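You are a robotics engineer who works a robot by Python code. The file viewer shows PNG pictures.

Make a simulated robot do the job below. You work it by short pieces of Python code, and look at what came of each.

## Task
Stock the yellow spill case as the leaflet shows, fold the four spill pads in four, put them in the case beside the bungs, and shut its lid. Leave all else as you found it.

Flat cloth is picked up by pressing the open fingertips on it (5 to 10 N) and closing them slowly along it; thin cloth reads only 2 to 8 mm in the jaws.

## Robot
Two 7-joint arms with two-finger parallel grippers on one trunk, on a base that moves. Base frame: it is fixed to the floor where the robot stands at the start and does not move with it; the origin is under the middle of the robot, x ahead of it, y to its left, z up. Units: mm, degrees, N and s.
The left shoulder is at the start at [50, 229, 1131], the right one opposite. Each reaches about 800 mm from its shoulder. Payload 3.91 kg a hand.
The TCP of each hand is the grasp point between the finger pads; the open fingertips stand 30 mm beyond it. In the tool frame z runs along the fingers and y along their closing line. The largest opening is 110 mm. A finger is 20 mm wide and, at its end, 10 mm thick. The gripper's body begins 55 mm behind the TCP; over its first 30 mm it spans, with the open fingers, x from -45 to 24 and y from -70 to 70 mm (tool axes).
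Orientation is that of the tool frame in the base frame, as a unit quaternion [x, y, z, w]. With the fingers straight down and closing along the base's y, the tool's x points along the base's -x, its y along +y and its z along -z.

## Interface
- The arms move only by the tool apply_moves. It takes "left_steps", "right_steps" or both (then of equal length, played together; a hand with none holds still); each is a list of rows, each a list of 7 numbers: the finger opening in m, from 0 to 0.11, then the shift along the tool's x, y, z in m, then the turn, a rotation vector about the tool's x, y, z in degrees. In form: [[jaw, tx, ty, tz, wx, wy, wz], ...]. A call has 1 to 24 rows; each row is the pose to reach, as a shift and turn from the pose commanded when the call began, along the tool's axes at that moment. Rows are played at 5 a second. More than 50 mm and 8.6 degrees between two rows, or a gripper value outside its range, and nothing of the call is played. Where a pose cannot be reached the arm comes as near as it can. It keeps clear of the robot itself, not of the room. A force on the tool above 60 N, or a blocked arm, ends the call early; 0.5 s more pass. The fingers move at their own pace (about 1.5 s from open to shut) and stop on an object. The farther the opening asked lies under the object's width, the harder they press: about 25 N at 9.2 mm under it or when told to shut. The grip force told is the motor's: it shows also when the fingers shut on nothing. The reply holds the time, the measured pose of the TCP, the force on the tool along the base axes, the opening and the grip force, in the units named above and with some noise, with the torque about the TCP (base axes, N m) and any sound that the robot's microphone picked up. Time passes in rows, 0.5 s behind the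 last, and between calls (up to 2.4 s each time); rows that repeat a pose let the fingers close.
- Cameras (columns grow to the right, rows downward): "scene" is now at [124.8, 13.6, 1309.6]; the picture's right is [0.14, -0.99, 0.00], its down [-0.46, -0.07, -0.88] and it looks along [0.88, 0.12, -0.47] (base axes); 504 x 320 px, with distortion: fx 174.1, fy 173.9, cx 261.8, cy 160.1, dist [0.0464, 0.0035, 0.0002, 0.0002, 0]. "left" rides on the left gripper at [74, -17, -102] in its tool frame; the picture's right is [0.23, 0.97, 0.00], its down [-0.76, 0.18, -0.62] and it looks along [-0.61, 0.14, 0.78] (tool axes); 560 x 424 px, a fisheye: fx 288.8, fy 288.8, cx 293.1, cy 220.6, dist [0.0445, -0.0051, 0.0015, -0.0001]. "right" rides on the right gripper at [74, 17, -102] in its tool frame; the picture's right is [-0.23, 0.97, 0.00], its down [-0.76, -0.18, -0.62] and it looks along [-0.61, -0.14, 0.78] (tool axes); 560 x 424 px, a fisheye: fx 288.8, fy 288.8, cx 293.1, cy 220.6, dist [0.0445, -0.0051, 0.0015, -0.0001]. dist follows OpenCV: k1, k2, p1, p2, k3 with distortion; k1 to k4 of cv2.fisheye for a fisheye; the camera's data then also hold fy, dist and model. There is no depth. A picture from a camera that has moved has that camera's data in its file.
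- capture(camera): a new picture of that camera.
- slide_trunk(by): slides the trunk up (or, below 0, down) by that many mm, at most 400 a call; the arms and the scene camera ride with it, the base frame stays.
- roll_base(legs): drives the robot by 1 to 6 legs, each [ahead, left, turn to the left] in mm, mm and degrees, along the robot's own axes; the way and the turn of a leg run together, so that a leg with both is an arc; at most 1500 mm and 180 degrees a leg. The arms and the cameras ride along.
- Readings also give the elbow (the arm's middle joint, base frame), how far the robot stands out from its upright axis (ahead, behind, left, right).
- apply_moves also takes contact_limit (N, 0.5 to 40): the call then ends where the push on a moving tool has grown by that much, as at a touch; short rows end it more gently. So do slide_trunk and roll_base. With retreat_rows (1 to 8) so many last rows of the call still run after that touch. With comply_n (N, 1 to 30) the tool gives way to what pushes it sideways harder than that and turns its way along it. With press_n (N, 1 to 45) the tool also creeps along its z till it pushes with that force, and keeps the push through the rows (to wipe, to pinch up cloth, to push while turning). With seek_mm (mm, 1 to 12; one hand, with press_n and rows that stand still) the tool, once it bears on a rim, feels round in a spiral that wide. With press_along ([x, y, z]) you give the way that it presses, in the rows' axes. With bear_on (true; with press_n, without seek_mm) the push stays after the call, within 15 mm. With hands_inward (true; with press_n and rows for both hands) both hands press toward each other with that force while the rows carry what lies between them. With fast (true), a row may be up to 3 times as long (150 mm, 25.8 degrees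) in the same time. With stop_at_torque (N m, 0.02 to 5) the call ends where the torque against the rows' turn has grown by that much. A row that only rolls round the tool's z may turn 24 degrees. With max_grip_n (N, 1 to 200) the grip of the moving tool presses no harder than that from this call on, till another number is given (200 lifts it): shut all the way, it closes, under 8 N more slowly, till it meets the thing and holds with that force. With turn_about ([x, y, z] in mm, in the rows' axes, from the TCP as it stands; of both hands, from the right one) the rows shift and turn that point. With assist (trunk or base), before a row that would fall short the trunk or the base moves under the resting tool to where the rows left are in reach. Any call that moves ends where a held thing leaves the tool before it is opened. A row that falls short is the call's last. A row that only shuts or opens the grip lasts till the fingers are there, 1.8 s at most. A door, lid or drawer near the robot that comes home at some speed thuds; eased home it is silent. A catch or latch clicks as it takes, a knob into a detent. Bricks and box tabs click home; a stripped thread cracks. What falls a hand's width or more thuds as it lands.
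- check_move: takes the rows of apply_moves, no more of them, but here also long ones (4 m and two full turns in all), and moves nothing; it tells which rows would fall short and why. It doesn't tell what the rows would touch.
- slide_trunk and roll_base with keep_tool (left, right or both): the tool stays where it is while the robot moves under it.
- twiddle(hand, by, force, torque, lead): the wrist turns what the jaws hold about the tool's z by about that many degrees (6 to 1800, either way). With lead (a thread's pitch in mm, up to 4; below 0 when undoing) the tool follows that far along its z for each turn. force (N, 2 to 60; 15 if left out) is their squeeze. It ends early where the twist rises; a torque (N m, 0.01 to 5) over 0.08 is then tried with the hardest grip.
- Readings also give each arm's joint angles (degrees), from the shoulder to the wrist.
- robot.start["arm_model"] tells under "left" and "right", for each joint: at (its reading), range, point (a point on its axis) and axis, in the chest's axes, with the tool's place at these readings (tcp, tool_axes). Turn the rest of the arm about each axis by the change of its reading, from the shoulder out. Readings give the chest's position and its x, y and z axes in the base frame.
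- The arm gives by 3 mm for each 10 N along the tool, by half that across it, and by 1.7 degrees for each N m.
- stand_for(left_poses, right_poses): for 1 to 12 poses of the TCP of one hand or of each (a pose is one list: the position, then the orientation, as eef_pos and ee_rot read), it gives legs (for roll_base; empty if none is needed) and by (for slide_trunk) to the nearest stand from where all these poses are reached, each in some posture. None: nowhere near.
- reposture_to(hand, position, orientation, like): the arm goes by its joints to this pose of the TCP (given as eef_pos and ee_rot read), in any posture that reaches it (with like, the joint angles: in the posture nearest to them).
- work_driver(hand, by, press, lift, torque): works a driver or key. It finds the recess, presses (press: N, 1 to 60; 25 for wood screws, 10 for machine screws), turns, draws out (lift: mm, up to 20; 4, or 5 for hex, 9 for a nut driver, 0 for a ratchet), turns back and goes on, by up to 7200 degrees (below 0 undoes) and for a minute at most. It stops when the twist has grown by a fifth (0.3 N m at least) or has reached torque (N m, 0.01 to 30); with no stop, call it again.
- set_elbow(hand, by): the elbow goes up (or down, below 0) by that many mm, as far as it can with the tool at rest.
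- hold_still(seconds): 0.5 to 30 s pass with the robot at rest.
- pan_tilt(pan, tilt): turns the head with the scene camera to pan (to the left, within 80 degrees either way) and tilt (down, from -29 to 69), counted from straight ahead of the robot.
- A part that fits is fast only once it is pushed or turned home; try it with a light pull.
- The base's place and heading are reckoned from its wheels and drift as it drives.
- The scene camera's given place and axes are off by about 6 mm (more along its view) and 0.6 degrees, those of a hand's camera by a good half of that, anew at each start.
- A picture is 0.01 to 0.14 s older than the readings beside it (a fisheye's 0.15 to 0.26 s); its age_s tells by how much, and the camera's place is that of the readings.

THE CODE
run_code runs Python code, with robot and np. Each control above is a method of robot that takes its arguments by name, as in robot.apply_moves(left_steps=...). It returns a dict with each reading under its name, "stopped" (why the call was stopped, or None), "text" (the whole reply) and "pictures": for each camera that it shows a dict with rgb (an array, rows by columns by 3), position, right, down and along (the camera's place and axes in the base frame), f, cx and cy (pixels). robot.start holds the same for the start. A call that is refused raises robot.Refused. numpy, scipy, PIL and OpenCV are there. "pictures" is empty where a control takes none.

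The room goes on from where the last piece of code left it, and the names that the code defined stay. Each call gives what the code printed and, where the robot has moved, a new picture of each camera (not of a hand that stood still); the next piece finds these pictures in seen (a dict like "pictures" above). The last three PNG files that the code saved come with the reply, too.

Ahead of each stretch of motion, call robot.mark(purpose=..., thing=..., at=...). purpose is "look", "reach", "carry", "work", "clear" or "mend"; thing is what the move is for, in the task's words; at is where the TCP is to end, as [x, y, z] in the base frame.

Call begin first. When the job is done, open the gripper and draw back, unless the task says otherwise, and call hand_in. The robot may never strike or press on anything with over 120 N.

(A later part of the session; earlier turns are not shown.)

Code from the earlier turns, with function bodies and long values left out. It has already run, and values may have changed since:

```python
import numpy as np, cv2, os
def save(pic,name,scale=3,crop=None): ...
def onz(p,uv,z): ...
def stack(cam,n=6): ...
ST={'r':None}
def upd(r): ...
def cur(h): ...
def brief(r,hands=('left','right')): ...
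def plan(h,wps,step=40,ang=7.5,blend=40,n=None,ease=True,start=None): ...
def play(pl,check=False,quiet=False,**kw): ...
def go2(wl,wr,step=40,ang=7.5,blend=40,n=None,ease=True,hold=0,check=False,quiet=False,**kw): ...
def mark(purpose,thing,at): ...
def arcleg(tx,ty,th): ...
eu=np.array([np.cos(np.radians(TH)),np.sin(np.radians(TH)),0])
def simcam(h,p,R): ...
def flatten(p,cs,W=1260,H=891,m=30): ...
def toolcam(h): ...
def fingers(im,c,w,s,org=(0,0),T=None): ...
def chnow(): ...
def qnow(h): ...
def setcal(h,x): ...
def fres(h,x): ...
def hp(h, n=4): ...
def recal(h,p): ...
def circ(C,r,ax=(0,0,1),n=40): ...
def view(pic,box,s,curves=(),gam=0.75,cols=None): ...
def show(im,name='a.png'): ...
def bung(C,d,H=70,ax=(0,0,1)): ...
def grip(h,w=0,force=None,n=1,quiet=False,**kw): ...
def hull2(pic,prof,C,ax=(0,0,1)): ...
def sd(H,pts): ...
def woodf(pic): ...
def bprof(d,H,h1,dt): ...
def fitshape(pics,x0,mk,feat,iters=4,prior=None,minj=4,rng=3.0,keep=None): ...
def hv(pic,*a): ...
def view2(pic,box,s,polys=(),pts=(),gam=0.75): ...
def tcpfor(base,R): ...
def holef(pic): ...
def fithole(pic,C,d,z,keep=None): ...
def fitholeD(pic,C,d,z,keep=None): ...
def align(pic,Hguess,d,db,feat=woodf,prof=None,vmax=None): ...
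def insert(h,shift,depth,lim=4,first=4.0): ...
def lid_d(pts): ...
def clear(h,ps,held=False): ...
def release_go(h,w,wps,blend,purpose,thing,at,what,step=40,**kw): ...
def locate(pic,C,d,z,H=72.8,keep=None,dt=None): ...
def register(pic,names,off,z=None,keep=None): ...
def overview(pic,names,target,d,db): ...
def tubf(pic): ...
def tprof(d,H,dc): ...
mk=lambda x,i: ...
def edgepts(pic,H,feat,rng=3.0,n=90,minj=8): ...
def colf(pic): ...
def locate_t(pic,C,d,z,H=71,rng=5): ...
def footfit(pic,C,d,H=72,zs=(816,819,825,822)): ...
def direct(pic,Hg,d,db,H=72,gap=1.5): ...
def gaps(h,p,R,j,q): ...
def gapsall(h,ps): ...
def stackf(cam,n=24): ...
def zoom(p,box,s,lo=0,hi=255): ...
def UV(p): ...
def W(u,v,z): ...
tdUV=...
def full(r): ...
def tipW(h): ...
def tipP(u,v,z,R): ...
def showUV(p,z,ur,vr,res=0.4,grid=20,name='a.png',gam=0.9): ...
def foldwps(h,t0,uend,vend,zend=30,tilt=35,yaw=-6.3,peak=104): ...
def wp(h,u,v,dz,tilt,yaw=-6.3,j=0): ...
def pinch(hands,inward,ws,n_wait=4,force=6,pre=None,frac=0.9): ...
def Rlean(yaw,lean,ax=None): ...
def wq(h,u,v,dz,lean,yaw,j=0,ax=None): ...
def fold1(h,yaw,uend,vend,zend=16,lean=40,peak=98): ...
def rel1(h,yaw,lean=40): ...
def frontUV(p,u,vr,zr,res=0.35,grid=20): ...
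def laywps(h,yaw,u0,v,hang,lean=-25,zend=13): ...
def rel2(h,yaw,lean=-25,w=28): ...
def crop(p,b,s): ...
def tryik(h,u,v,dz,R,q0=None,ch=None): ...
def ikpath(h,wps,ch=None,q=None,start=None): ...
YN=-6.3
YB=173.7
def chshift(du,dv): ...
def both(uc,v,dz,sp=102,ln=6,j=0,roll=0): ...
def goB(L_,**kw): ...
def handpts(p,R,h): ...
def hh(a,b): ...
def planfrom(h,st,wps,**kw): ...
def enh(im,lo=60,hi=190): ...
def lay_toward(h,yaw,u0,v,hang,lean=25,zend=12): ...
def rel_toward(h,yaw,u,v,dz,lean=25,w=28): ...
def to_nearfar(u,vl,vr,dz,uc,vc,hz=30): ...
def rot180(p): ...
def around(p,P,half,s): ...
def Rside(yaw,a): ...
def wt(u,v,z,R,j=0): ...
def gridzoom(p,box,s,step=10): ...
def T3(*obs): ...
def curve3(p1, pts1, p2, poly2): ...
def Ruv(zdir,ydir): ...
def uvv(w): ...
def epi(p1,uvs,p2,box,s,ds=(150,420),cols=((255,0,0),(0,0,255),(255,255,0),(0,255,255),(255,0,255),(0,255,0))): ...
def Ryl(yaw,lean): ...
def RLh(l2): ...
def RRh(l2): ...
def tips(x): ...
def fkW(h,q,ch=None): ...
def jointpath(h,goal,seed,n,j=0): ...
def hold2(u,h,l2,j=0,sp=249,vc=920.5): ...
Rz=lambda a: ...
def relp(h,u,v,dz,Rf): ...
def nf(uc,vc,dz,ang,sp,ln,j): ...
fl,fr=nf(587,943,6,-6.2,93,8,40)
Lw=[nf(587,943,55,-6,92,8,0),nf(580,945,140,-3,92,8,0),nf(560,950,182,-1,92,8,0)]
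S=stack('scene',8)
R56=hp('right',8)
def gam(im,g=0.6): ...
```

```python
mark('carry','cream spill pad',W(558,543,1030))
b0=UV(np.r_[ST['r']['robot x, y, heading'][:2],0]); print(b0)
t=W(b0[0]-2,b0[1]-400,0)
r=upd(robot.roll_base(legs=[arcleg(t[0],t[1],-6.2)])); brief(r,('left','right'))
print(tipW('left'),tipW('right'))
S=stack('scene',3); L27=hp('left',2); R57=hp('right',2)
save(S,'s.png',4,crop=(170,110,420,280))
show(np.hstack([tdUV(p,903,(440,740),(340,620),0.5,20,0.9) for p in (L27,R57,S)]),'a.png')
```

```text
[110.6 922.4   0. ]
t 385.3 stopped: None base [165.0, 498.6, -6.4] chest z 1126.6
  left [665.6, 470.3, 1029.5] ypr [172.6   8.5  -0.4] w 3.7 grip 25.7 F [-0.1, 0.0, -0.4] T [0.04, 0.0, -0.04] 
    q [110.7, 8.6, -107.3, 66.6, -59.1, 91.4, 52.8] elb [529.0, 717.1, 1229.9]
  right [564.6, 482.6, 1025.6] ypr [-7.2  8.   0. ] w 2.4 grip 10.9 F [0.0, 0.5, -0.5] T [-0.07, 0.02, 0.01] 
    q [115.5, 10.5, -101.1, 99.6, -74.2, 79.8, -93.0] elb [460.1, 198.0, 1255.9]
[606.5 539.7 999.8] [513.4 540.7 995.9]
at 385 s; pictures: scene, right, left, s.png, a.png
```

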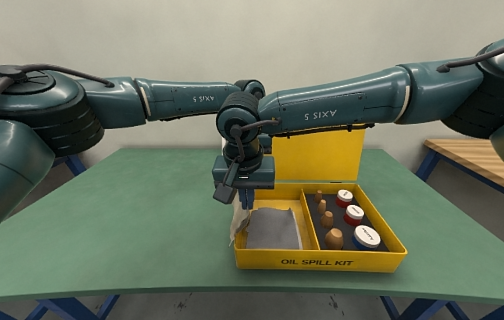

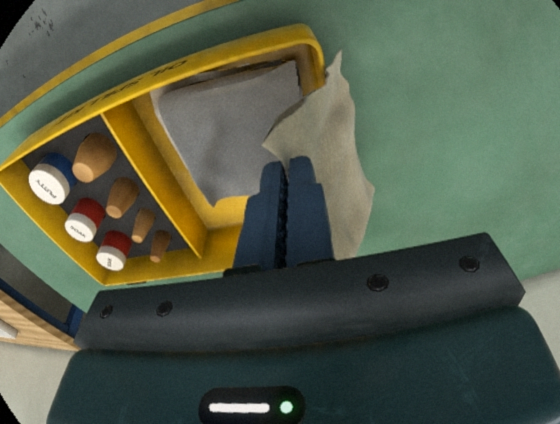

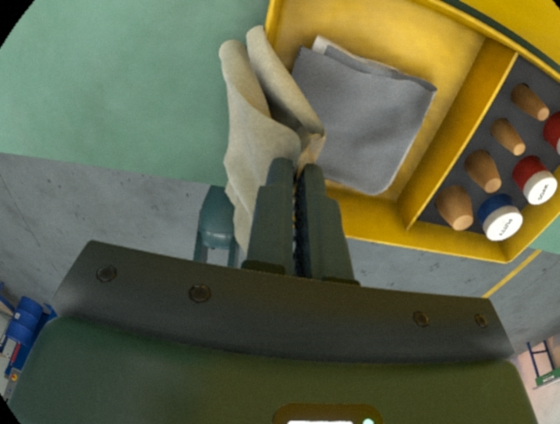

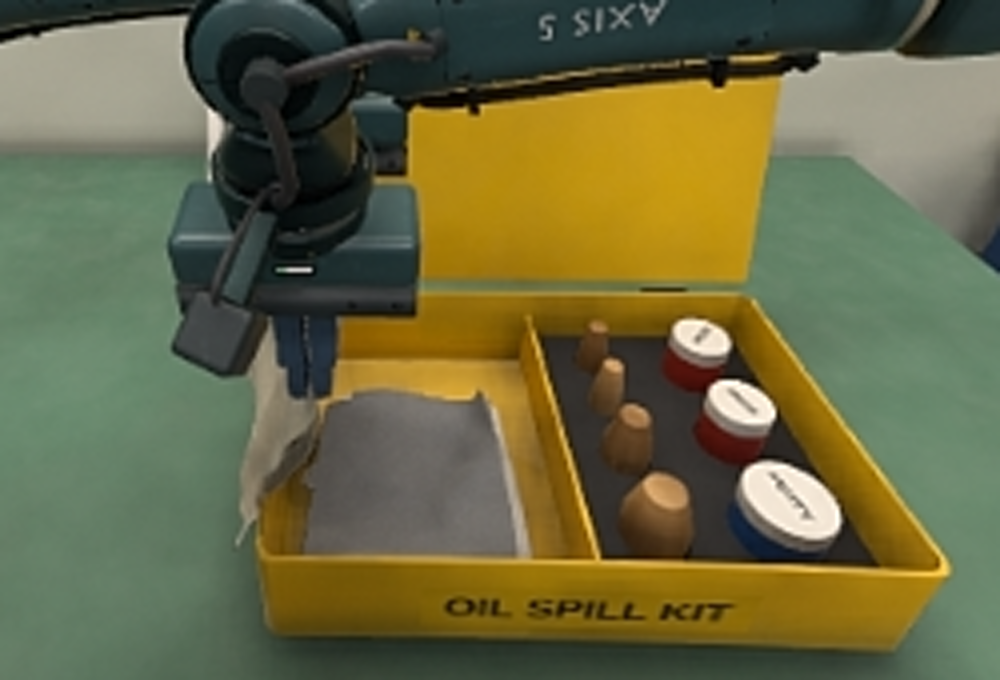

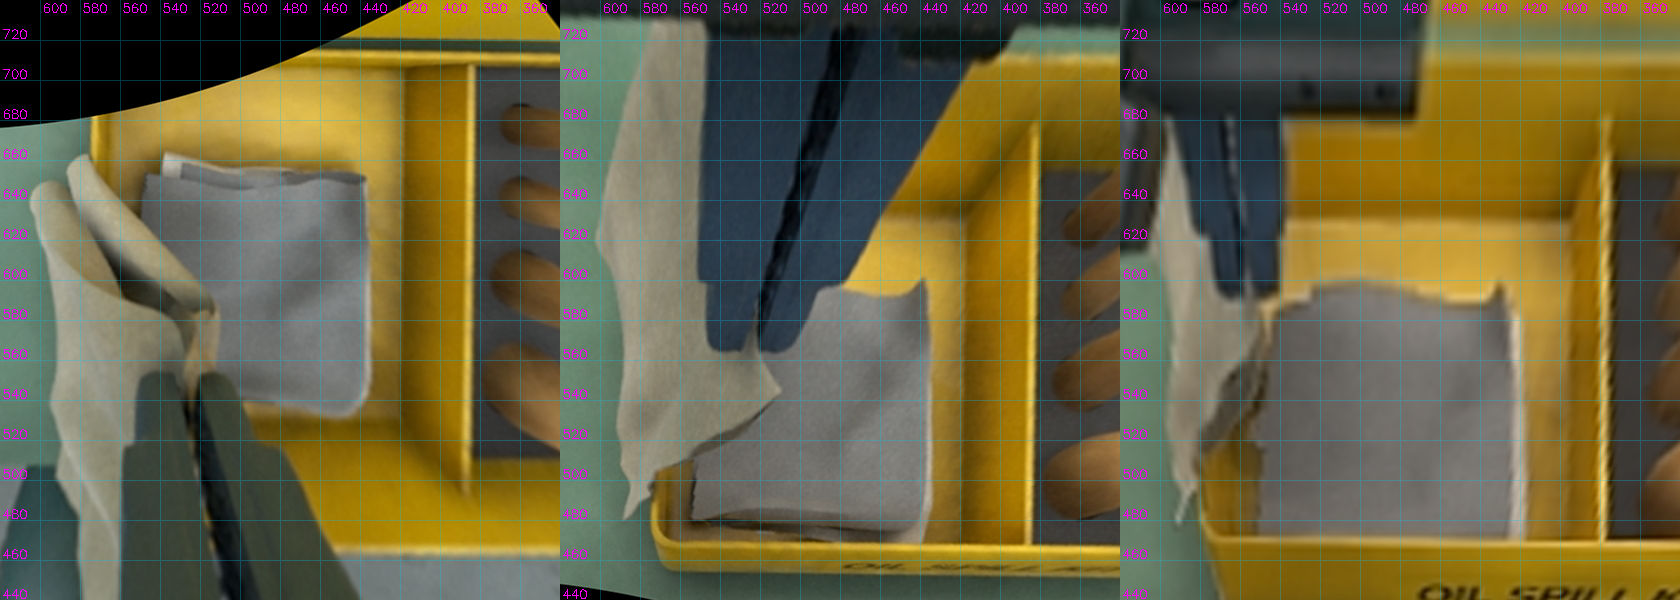

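```python
def nfr(uc,v,dz,roll=0,j=0,sp=92,ln=8): return both(uc,v,dz,sp=sp,ln=ln,j=j,roll=roll)
mark('carry','cream spill pad',W(563,419,886))
Lw=[nfr(562,507,152),nfr(563,470,110,2),nfr(564,443,70,4),nfr(564,419,37,6)]
a=plan('left',[x[0] for x in Lw],16,7.5,15); n=len(a); b=plan('right',[x[1] for x in Lw],16,7.5,15,n=n)
gapsall('left',a); print(min(hh(a,b)))
r=play({'left':a,'right':b})
print(tipW('left'),tipW('right'))
save(hp('left',2),'l.png',2); save(stack('scene',2),'s.png',4,crop=(170,110,420,280))
```

```text
min body/cam/arm gap [79. 13. 73.] ik 0.0 q7 51.0 55.0
27
t 388.4 stopped: None base [165.0, 498.4, -6.4] chest z 1125.9
  left [655.5, 345.2, 888.5] ypr [174.8   8.   -5.8] w 3.7 grip 24.7 F [0.2, -0.1, -0.3] T [0.05, 0.04, -0.03] 
    q [91.8, -21.3, -113.9, 31.7, -65.3, 88.3, 50.9] elb [503.1, 561.1, 1126.0]
  right [555.2, 358.6, 883.6] ypr [-7.3  7.8  5.9] w 2.4 grip 11.2 F [-0.1, 0.7, -0.4] T [-0.1, 0.02, 0.0] 
    q [102.8, 34.2, -115.3, 116.7, -96.0, 62.3, -96.5] elb [428.0, 78.8, 1177.2]
  >> left joints allow a turn about the tool's z of: [220.0, -120.0]
  >> right joints allow a turn about the tool's z of: [270.0, -70.0]
[610.2 417.  858.9] [517.3 419.5 854. ]
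at 388 s; pictures: scene, right, left, l.png, s.png
```

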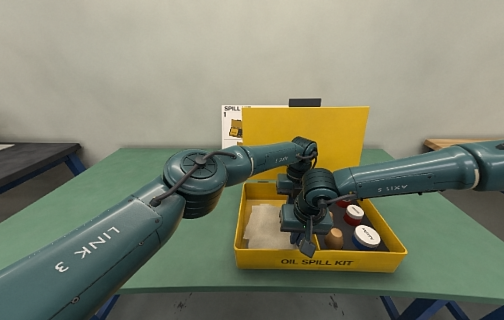

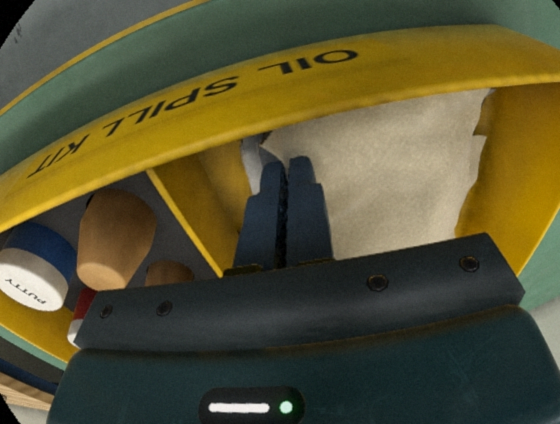

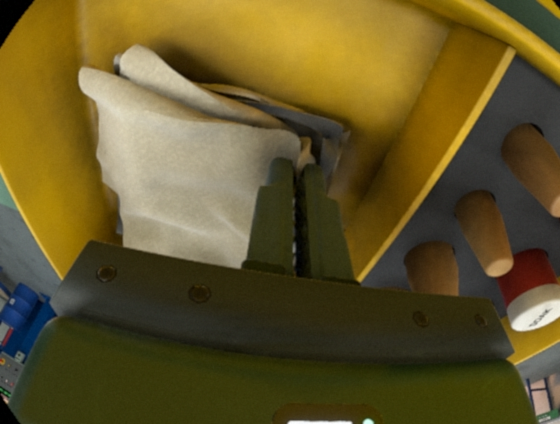

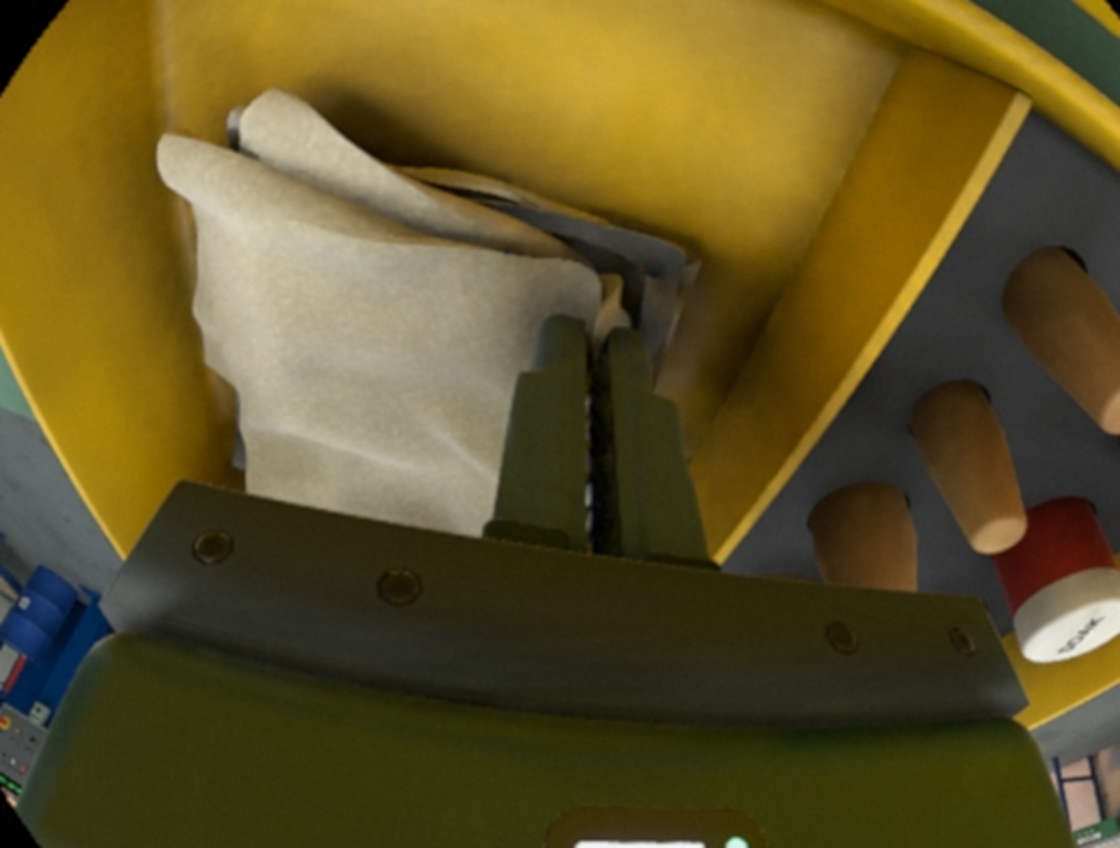

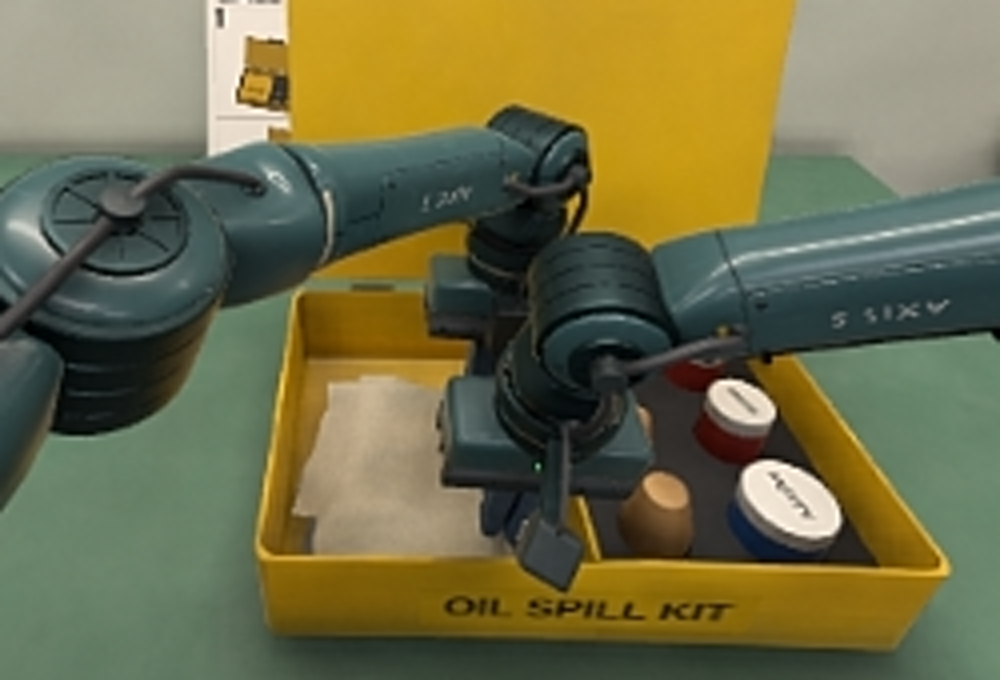

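```python
mark('clear','cream spill pad',W(520,510,1020))
rel=[nfr(564,418,40,6,16),nfr(564,417,44,6,26),nfr(564,416,51,6,27),nfr(564,416,63,5,28),nfr(564,419,83,3,30)]
a=[x[0] for x in rel]; b=[x[1] for x in rel]
wl=[wq('left',614,440,130,-8,YB,34),wq('left',614,535,160,-7,YB,40),wq('left',570,640,170,-1,140,42),wq('left',520,700,170,0,100,42)]
wr=[wq('right',512,416,125,8,YN,34),wq('right',502,375,160,8,YN,42),wq('right',500,320,175,8,YN,42)]
n=16
a+=planfrom('left',a[-1],wl,step=40,ang=8,blend=40,n=n); bb=planfrom('right',b[-1],wr,step=40,ang=8,blend=40,n=12); b+=bb+[bb[-1]]*4
g=hh(a,b); print(g); gapsall('left',a); gapsall('right',b)
if min(g)>=22:
    r=play({'left':a,'right':b})
    S=stack('scene',4); save(S,'s.png',3); R58=hp('right',3); save(R58,'r.png',3,crop=(300,0,560,240))
```

```text
[27, 27, 27, 27, 27, 33, 38, 39, 40, 40, 62, 95, 123, 150, 178, 204, 222, 220, 219, 222, 224]
min body/cam/arm gap [80. 14. 74.] ik 0.0 q7 -9.0 56.0
min body/cam/arm gap [173. 266. 204.] ik 0.0 q7 -112.0 -96.0
t 393.1 stopped: None base [165.0, 498.4, -6.4] chest z 1126.1
  left [593.4, 639.4, 1022.6] ypr [99.8  0.   0.2] w 41.4 grip 0.0 F [-0.3, -0.3, -0.1] T [0.06, -0.02, -0.01] 
    q [114.9, 47.2, -104.1, 111.5, -72.8, 88.2, -11.8] elb [465.1, 910.9, 1216.1]
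  right [527.3, 264.7, 1021.1] ypr [-6.   8.2 -0. ] w 42.5 grip 0.1 F [0.1, 0.5, -0.3] T [-0.07, 0.03, 0.01] 
    q [120.8, 52.1, -108.4, 123.2, -78.6, 82.3, -112.3] elb [338.1, 15.0, 1226.0]
  >> left joints allow a turn about the tool's z of: [160.0, -200.0]
  >> right joints allow a turn about the tool's z of: [290.0, -60.0]
at 393 s; pictures: scene, right, left, s.png, r.png
```

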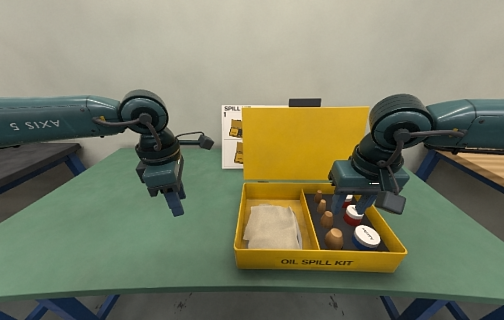

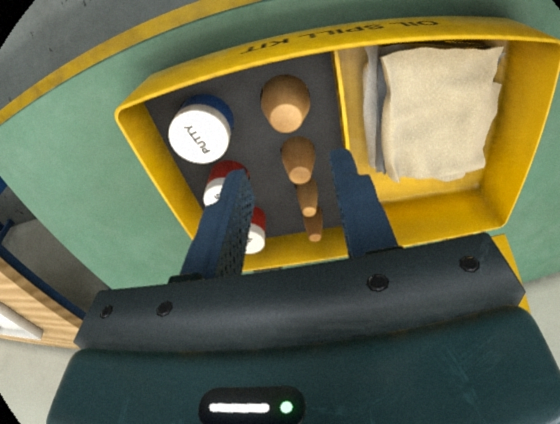

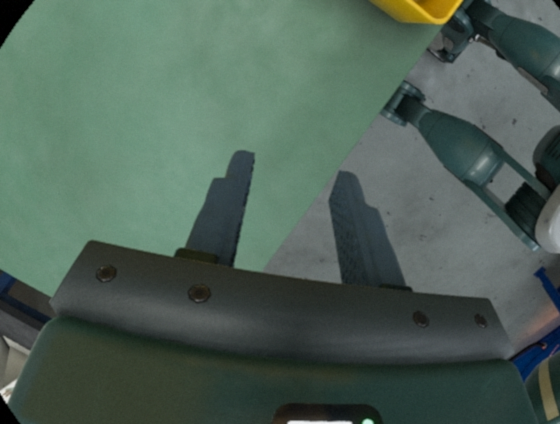

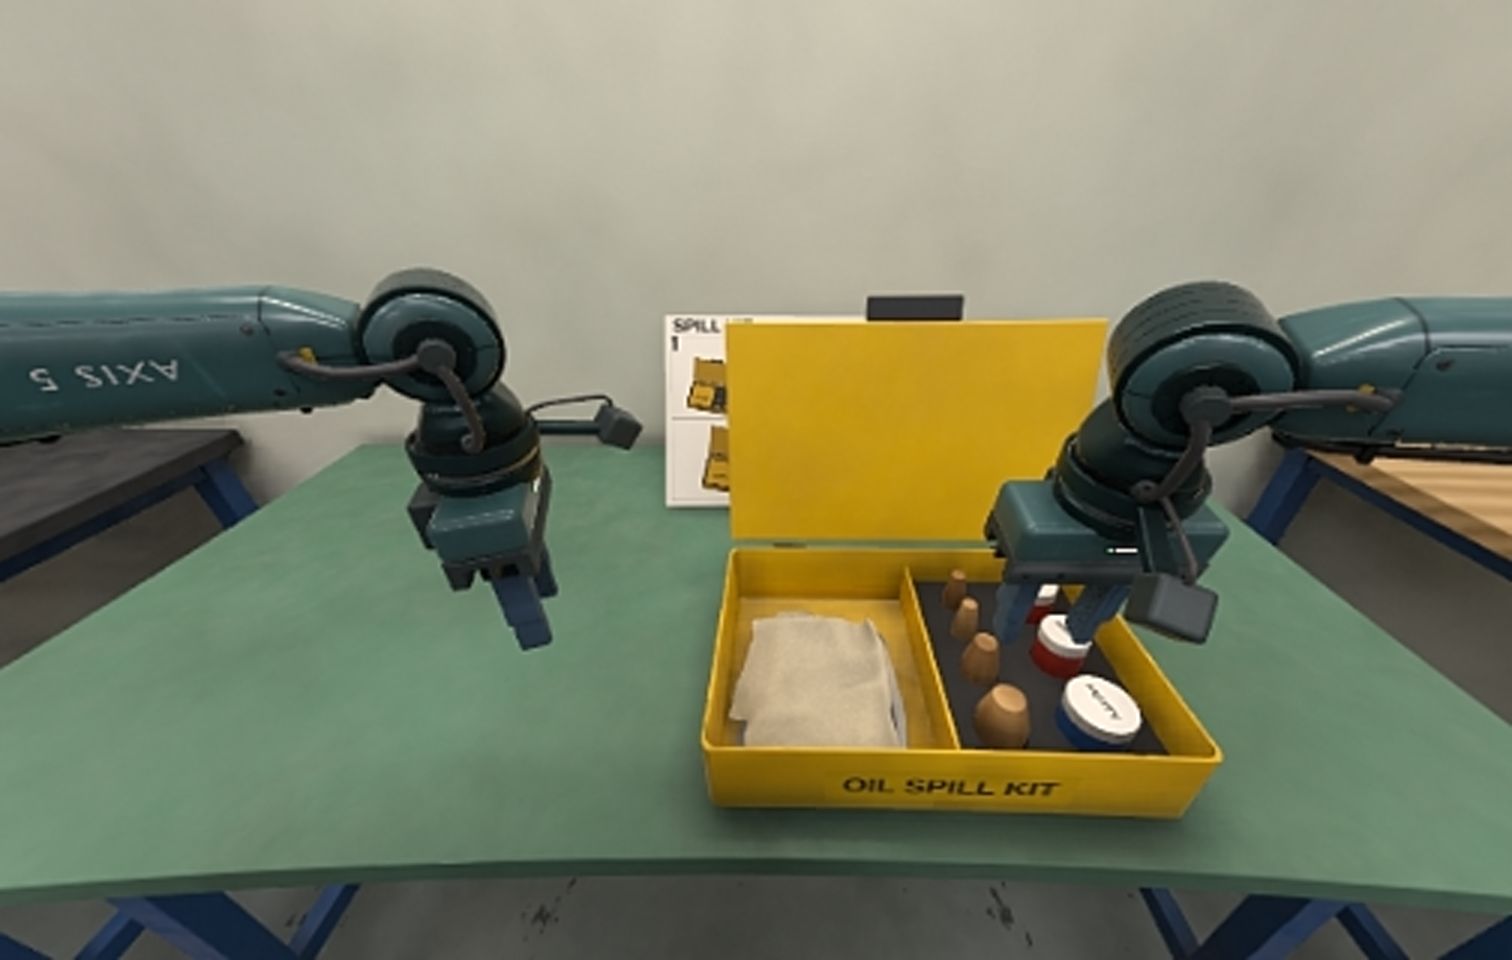

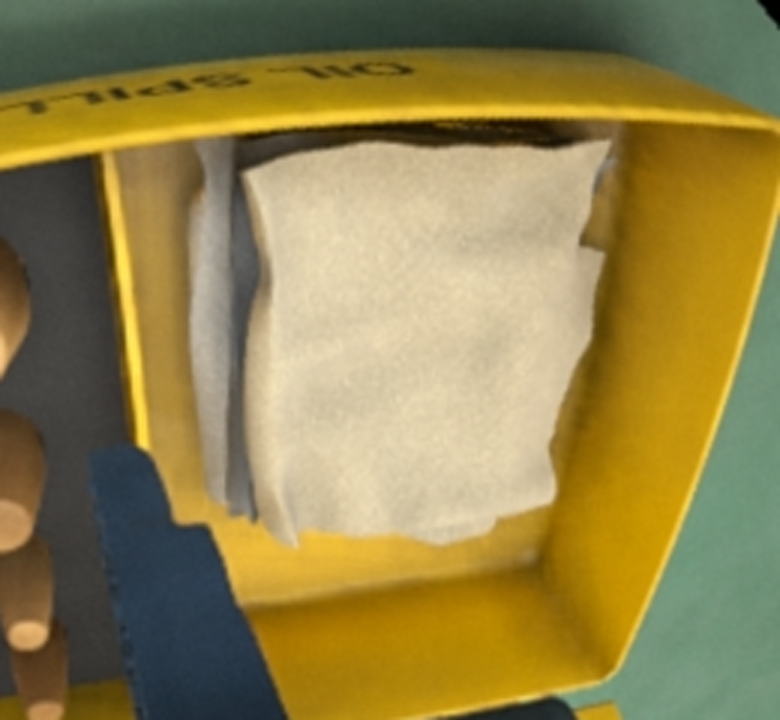

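```python
mark('look','fourth spill pad',cur('right')[0]-750*eu)
r=upd(robot.roll_base(legs=[[-750,0,0]])); brief(r,())
SC=stackf('scene',12); save(SC,'a.png',3)
```

```text
t 397.2 stopped: None base [-606.0, 584.3, -6.5] chest z 1126.2
at 397 s; pictures: scene, right, left, a.png
```

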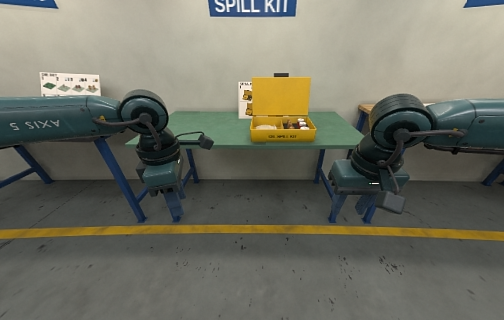

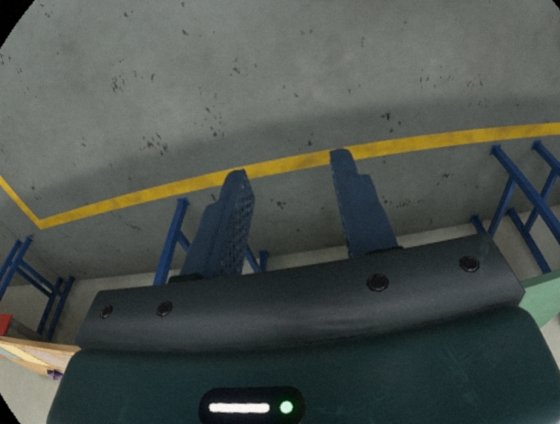

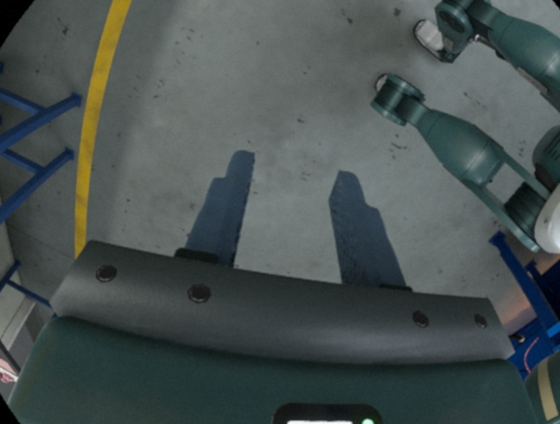

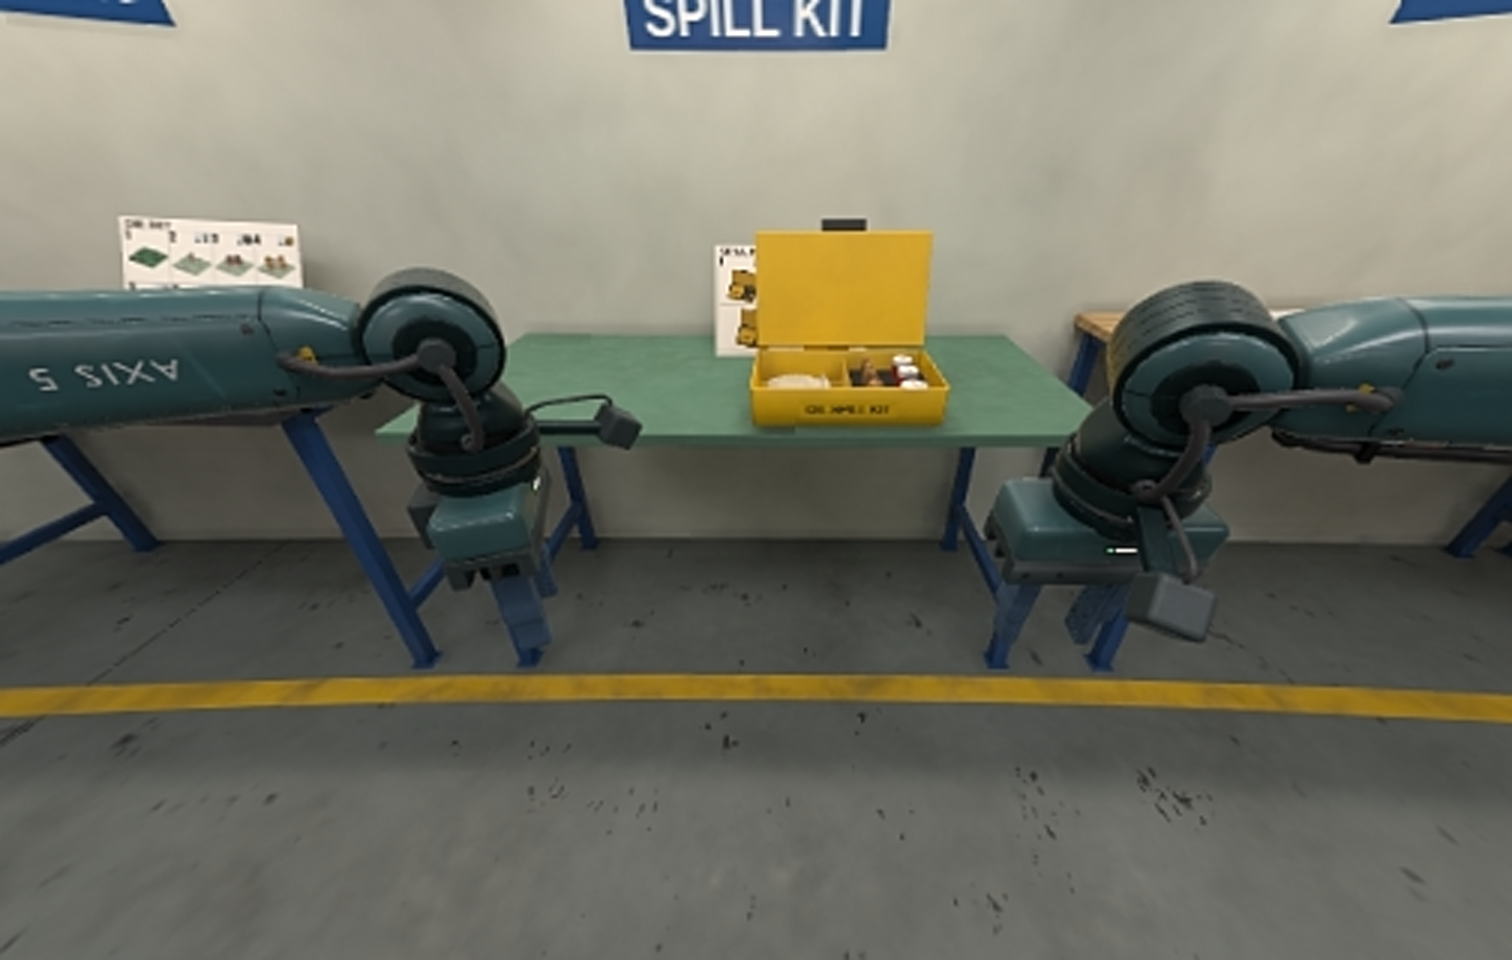

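```python
r=upd(robot.pan_tilt(pan=-80,tilt=12))
SD=stackf('scene',10); save(SD,'a.png',3)
r=upd(robot.roll_base(legs=[[0,0,-85]])); brief(r,())
SE=stackf('scene',12); save(SE,'b.png',3)
```

```text
t 403.0 stopped: None base [-599.5, 583.6, -90.7] chest z 1126.1
at 403 s; pictures: scene, right, left, a.png, b.png
```

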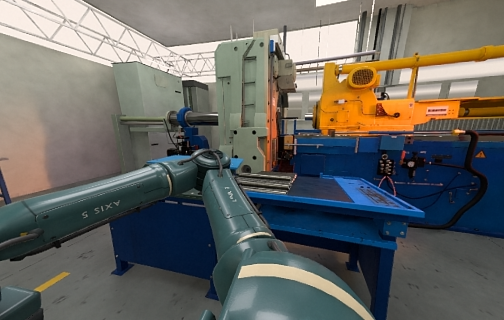

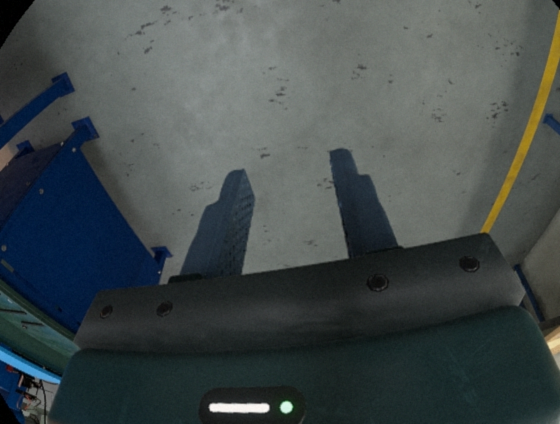

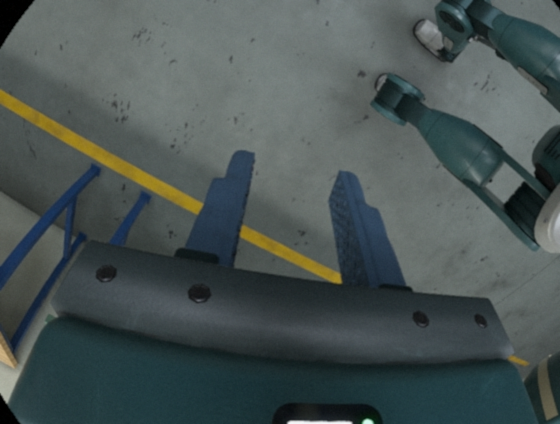

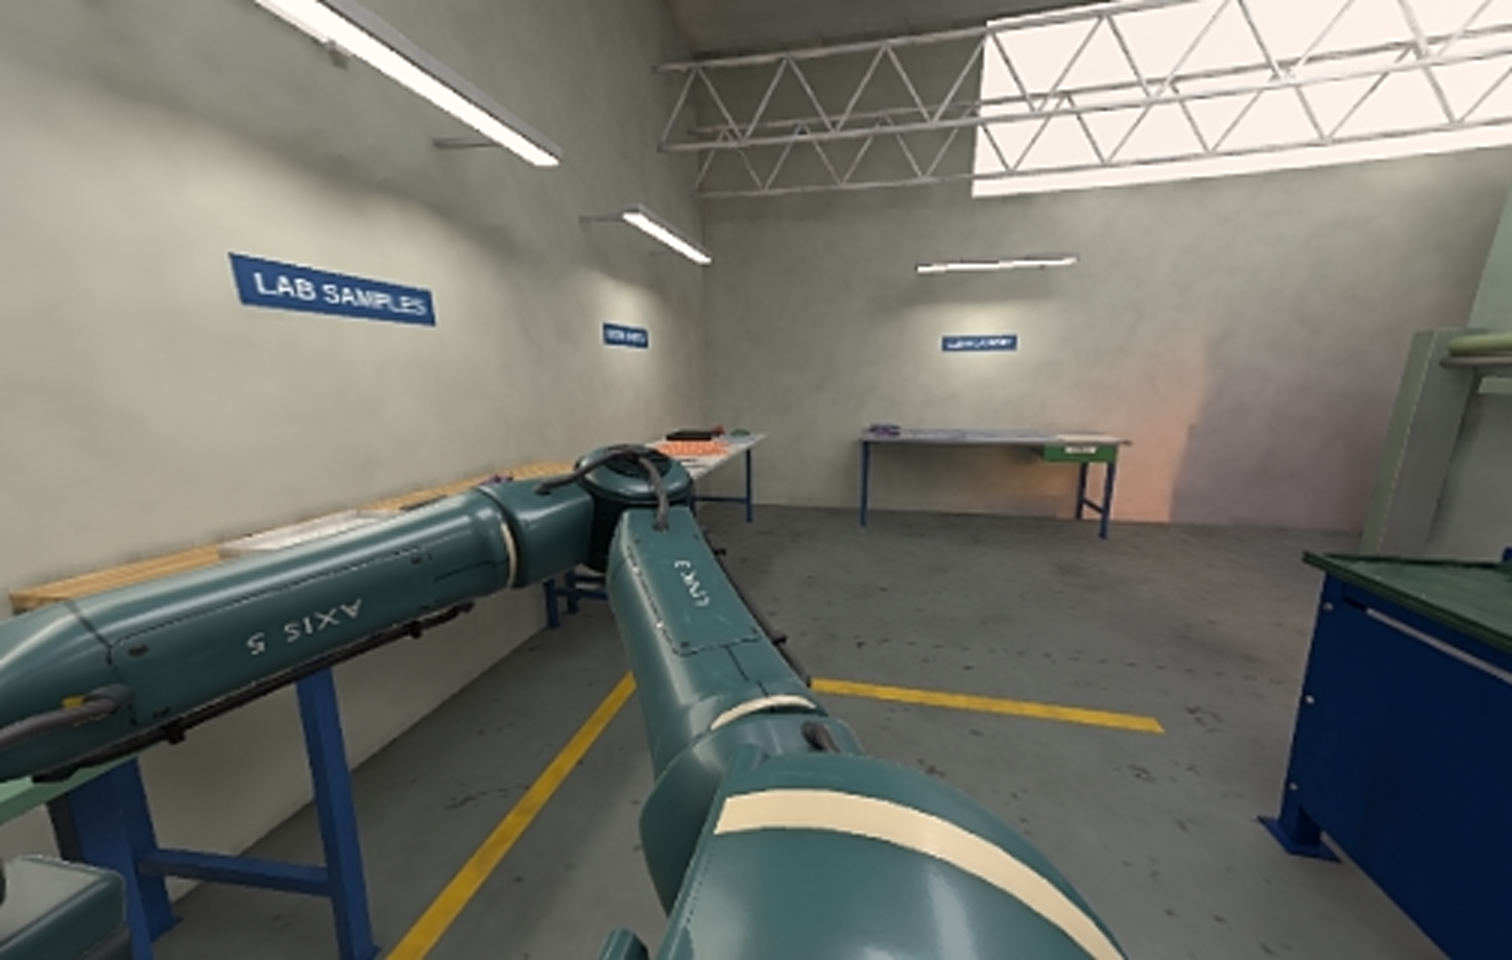

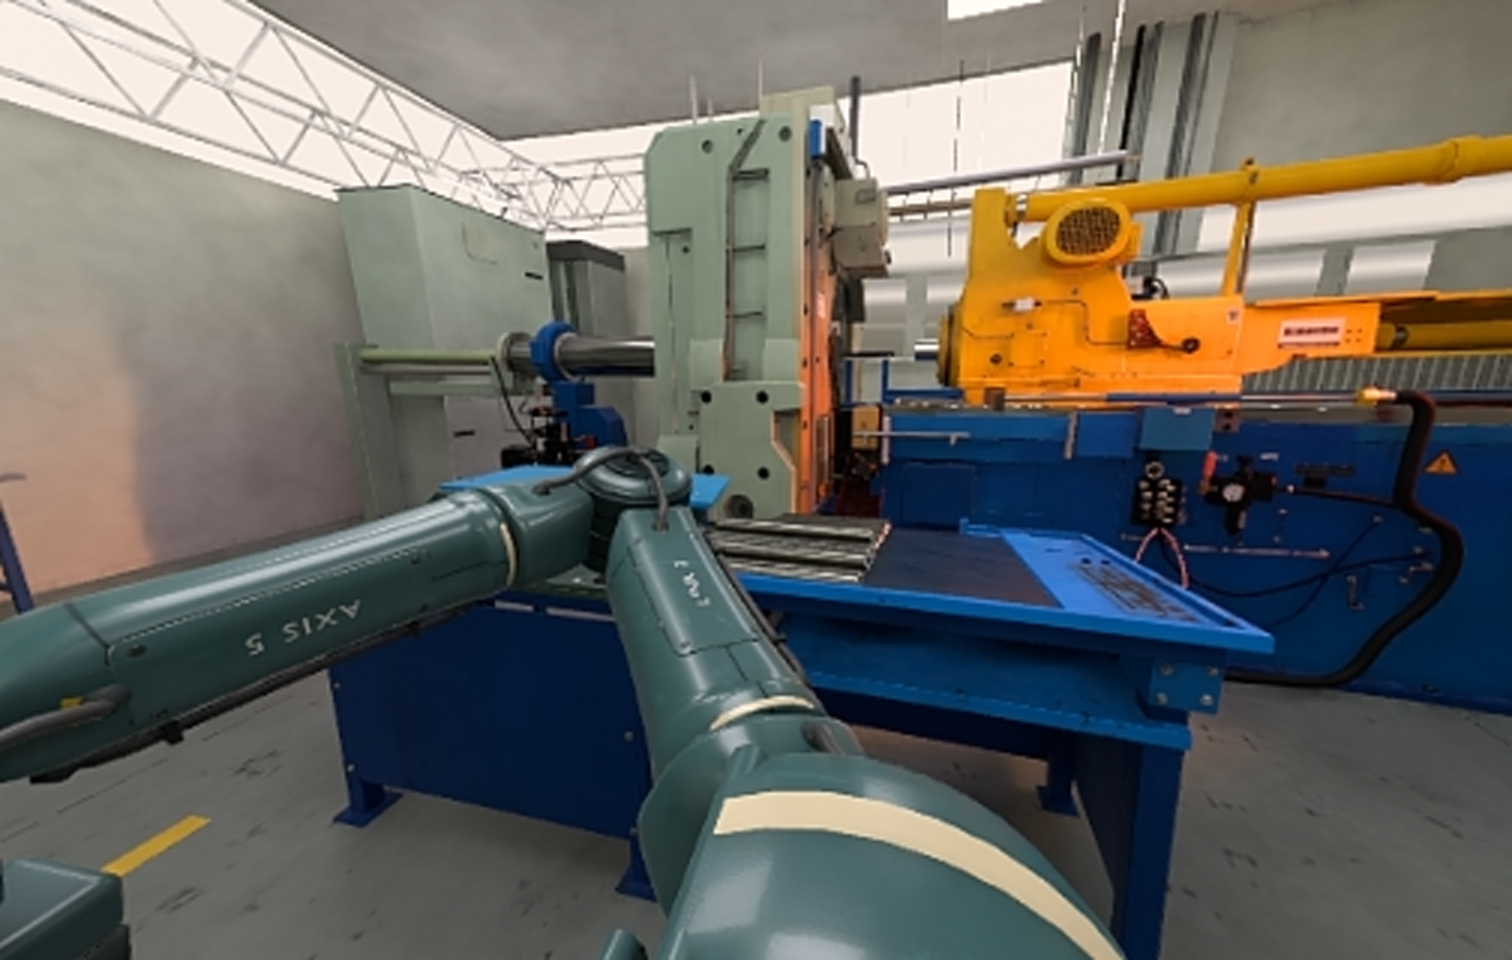

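```python
def legs_through(poses):
    b=list(ST['r']['robot x, y, heading']); keep=ST['r']['robot x, y, heading']; out=[]
    try:
        for u,v,hd in poses:
            t=W(u,v,0); ST['r']['robot x, y, heading']=b; out.append(arcleg(t[0],t[1],hd)); b=[t[0],t[1],hd]
    finally: ST['r']['robot x, y, heading']=keep
    return out
lg=legs_through([(-520,-600,-88),(-260,-1380,-6.2)]); print(np.round(lg))
mark('look','fourth spill pad',W(130,-1570,1020))
r=upd(robot.pan_tilt(pan=0,tilt=32))
r=upd(robot.roll_base(legs=lg)); brief(r,())
SF=stackf('scene',16); save(SF,'a.png',3)
```

```text
[[1124.    5.    3.]
 [ 771. -457.   82.]]
t 415.1 stopped: None base [-395.1, -1400.5, -7.0] chest z 1126.2
  >> cut short: leg 2
at 415 s; pictures: scene, right, left, a.png
```

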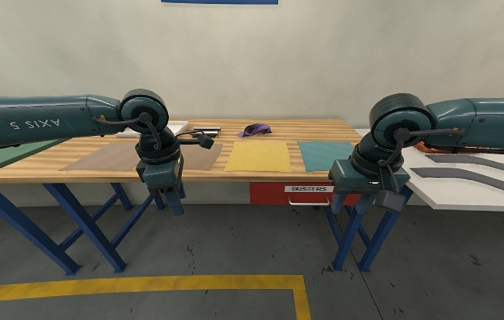

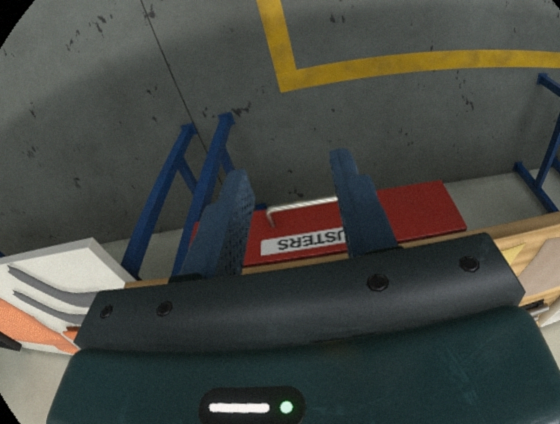

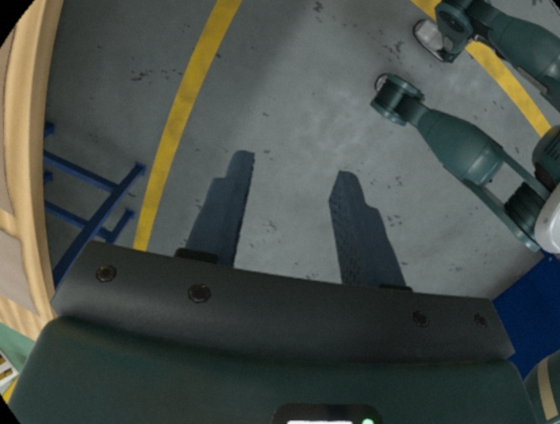

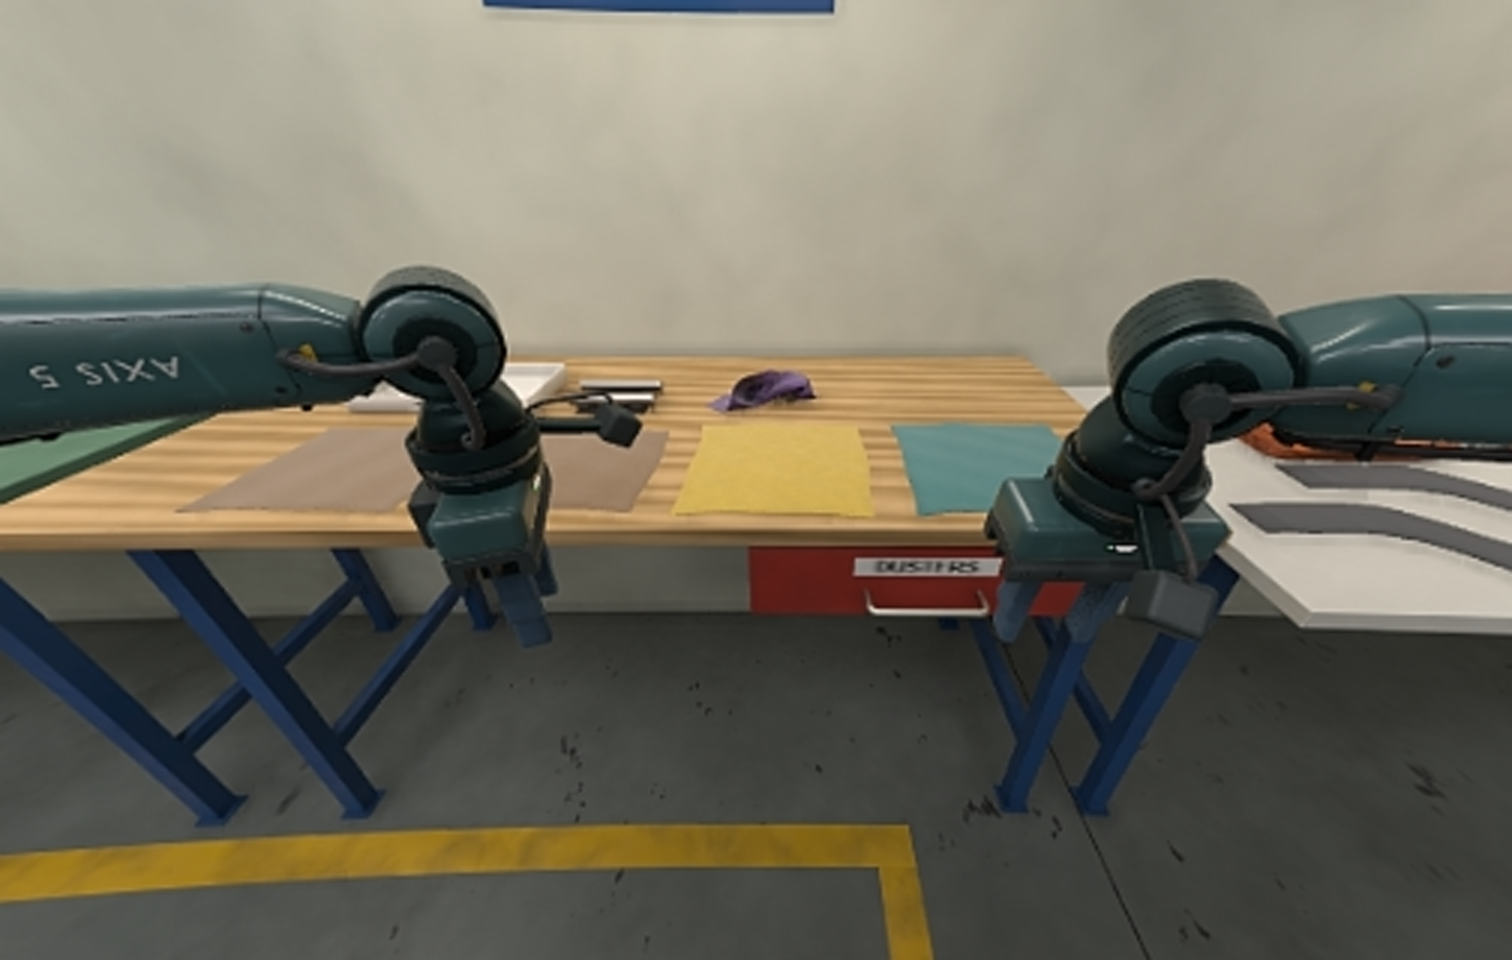

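```python
print(r['text'][:1500])
SF=stackf('scene',40)
show(zoom(SF,(170,112,360,180),8,40,220),'a.png')
```

```text
t: 415.1
left_eef_pos: [36.5, -1261.3, 1023.0]
left_ee_rot: [0.763, -0.646, -0.001, 0.001]
left_contact_force: [-0.1, -0.6, -0.1]
left_torque: [0.1, 0.02, 0.0]
left_width: 41.4
left_finger_force: 0.2
left_joint angles: [114.9, 47.1, -104.1, 111.4, -72.7, 88.2, -11.7]
left_elbow: [-89.1, -989.0, 1216.0]
right_eef_pos: [-31.8, -1635.2, 1021.3]
right_ee_rot: [0.056, 0.996, -0.004, 0.071]
right_contact_force: [-0.2, 0.7, -0.2]
right_torque: [-0.1, -0.02, 0.01]
right_width: 42.5
right_finger_force: 0.1
right_joint angles: [120.8, 52.1, -108.3, 123.1, -78.5, 82.4, -112.4]
right_elbow: [-222.9, -1884.0, 1226.0]
trunk travel left (down, up): [-346.0, 157.0]
robot x, y, heading: [-395.1, -1400.5, -7.0]
stands out: [480.0, 300.0, 510.0, 530.0]
chest position: [-396.5, -1397.8, 1126.2]
chest axes: [[0.993, -0.1185, 0.0004], [0.1185, 0.993, 0.0], [-0.0004, 0.0001, 1.0]]
head pan, tilt: [0.0, 32.1]
cut short: leg 2
at 415 s; pictures: a.png
```

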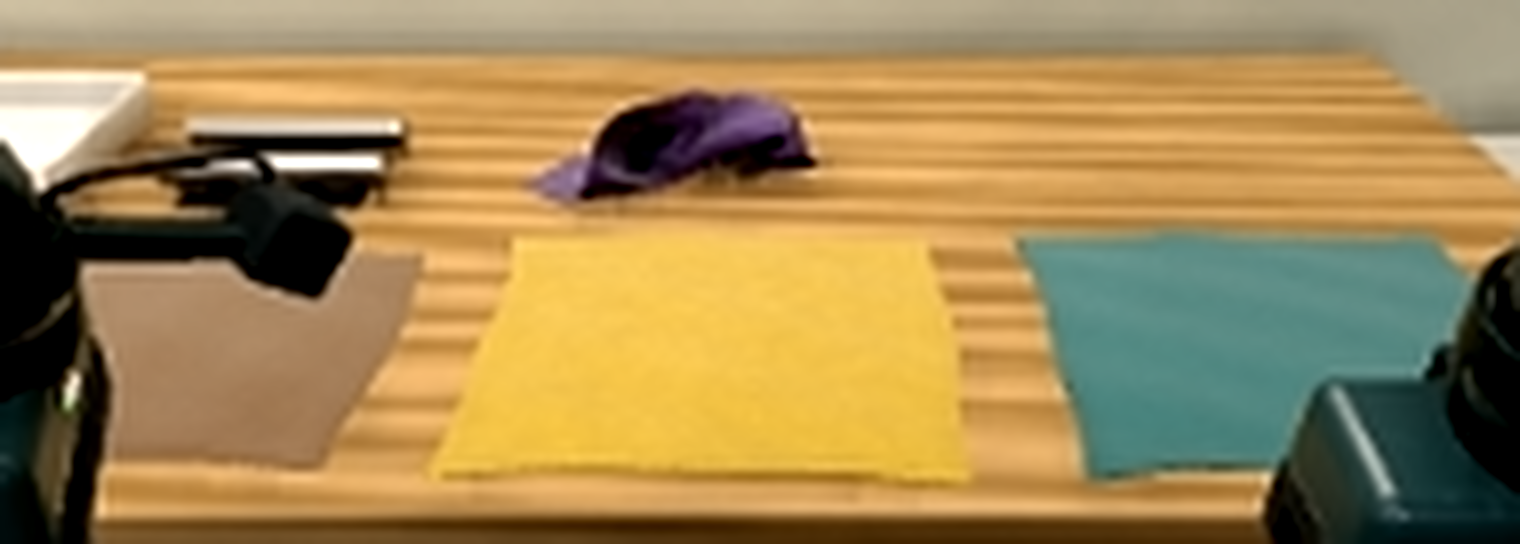

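```python
for px in ((234,141.5),(286,141.5),(291,172),(224,171.5)): print(np.round(UV(onz(SF,np.array(px,float),868))))
for px in ((200,177.5),(300,177.5)): print('edge',np.round(UV(onz(SF,np.array(px,float),868))))
b0=UV(np.r_[ST['r']['robot x, y, heading'][:2],0]); print(b0)
show(tdUV(SF,868,(380,800),(-1900,-1000),0.7,50,1.0),'a.png')
```

```text
[  765. -1288.   868.]
[  761. -1579.   868.]
[  471. -1563.   868.]
[  478. -1282.   868.]
edge [  438. -1193.   868.]
edge [  434. -1593.   868.]
[ -241.5 -1435.      0. ]
at 415 s; pictures: a.png
```

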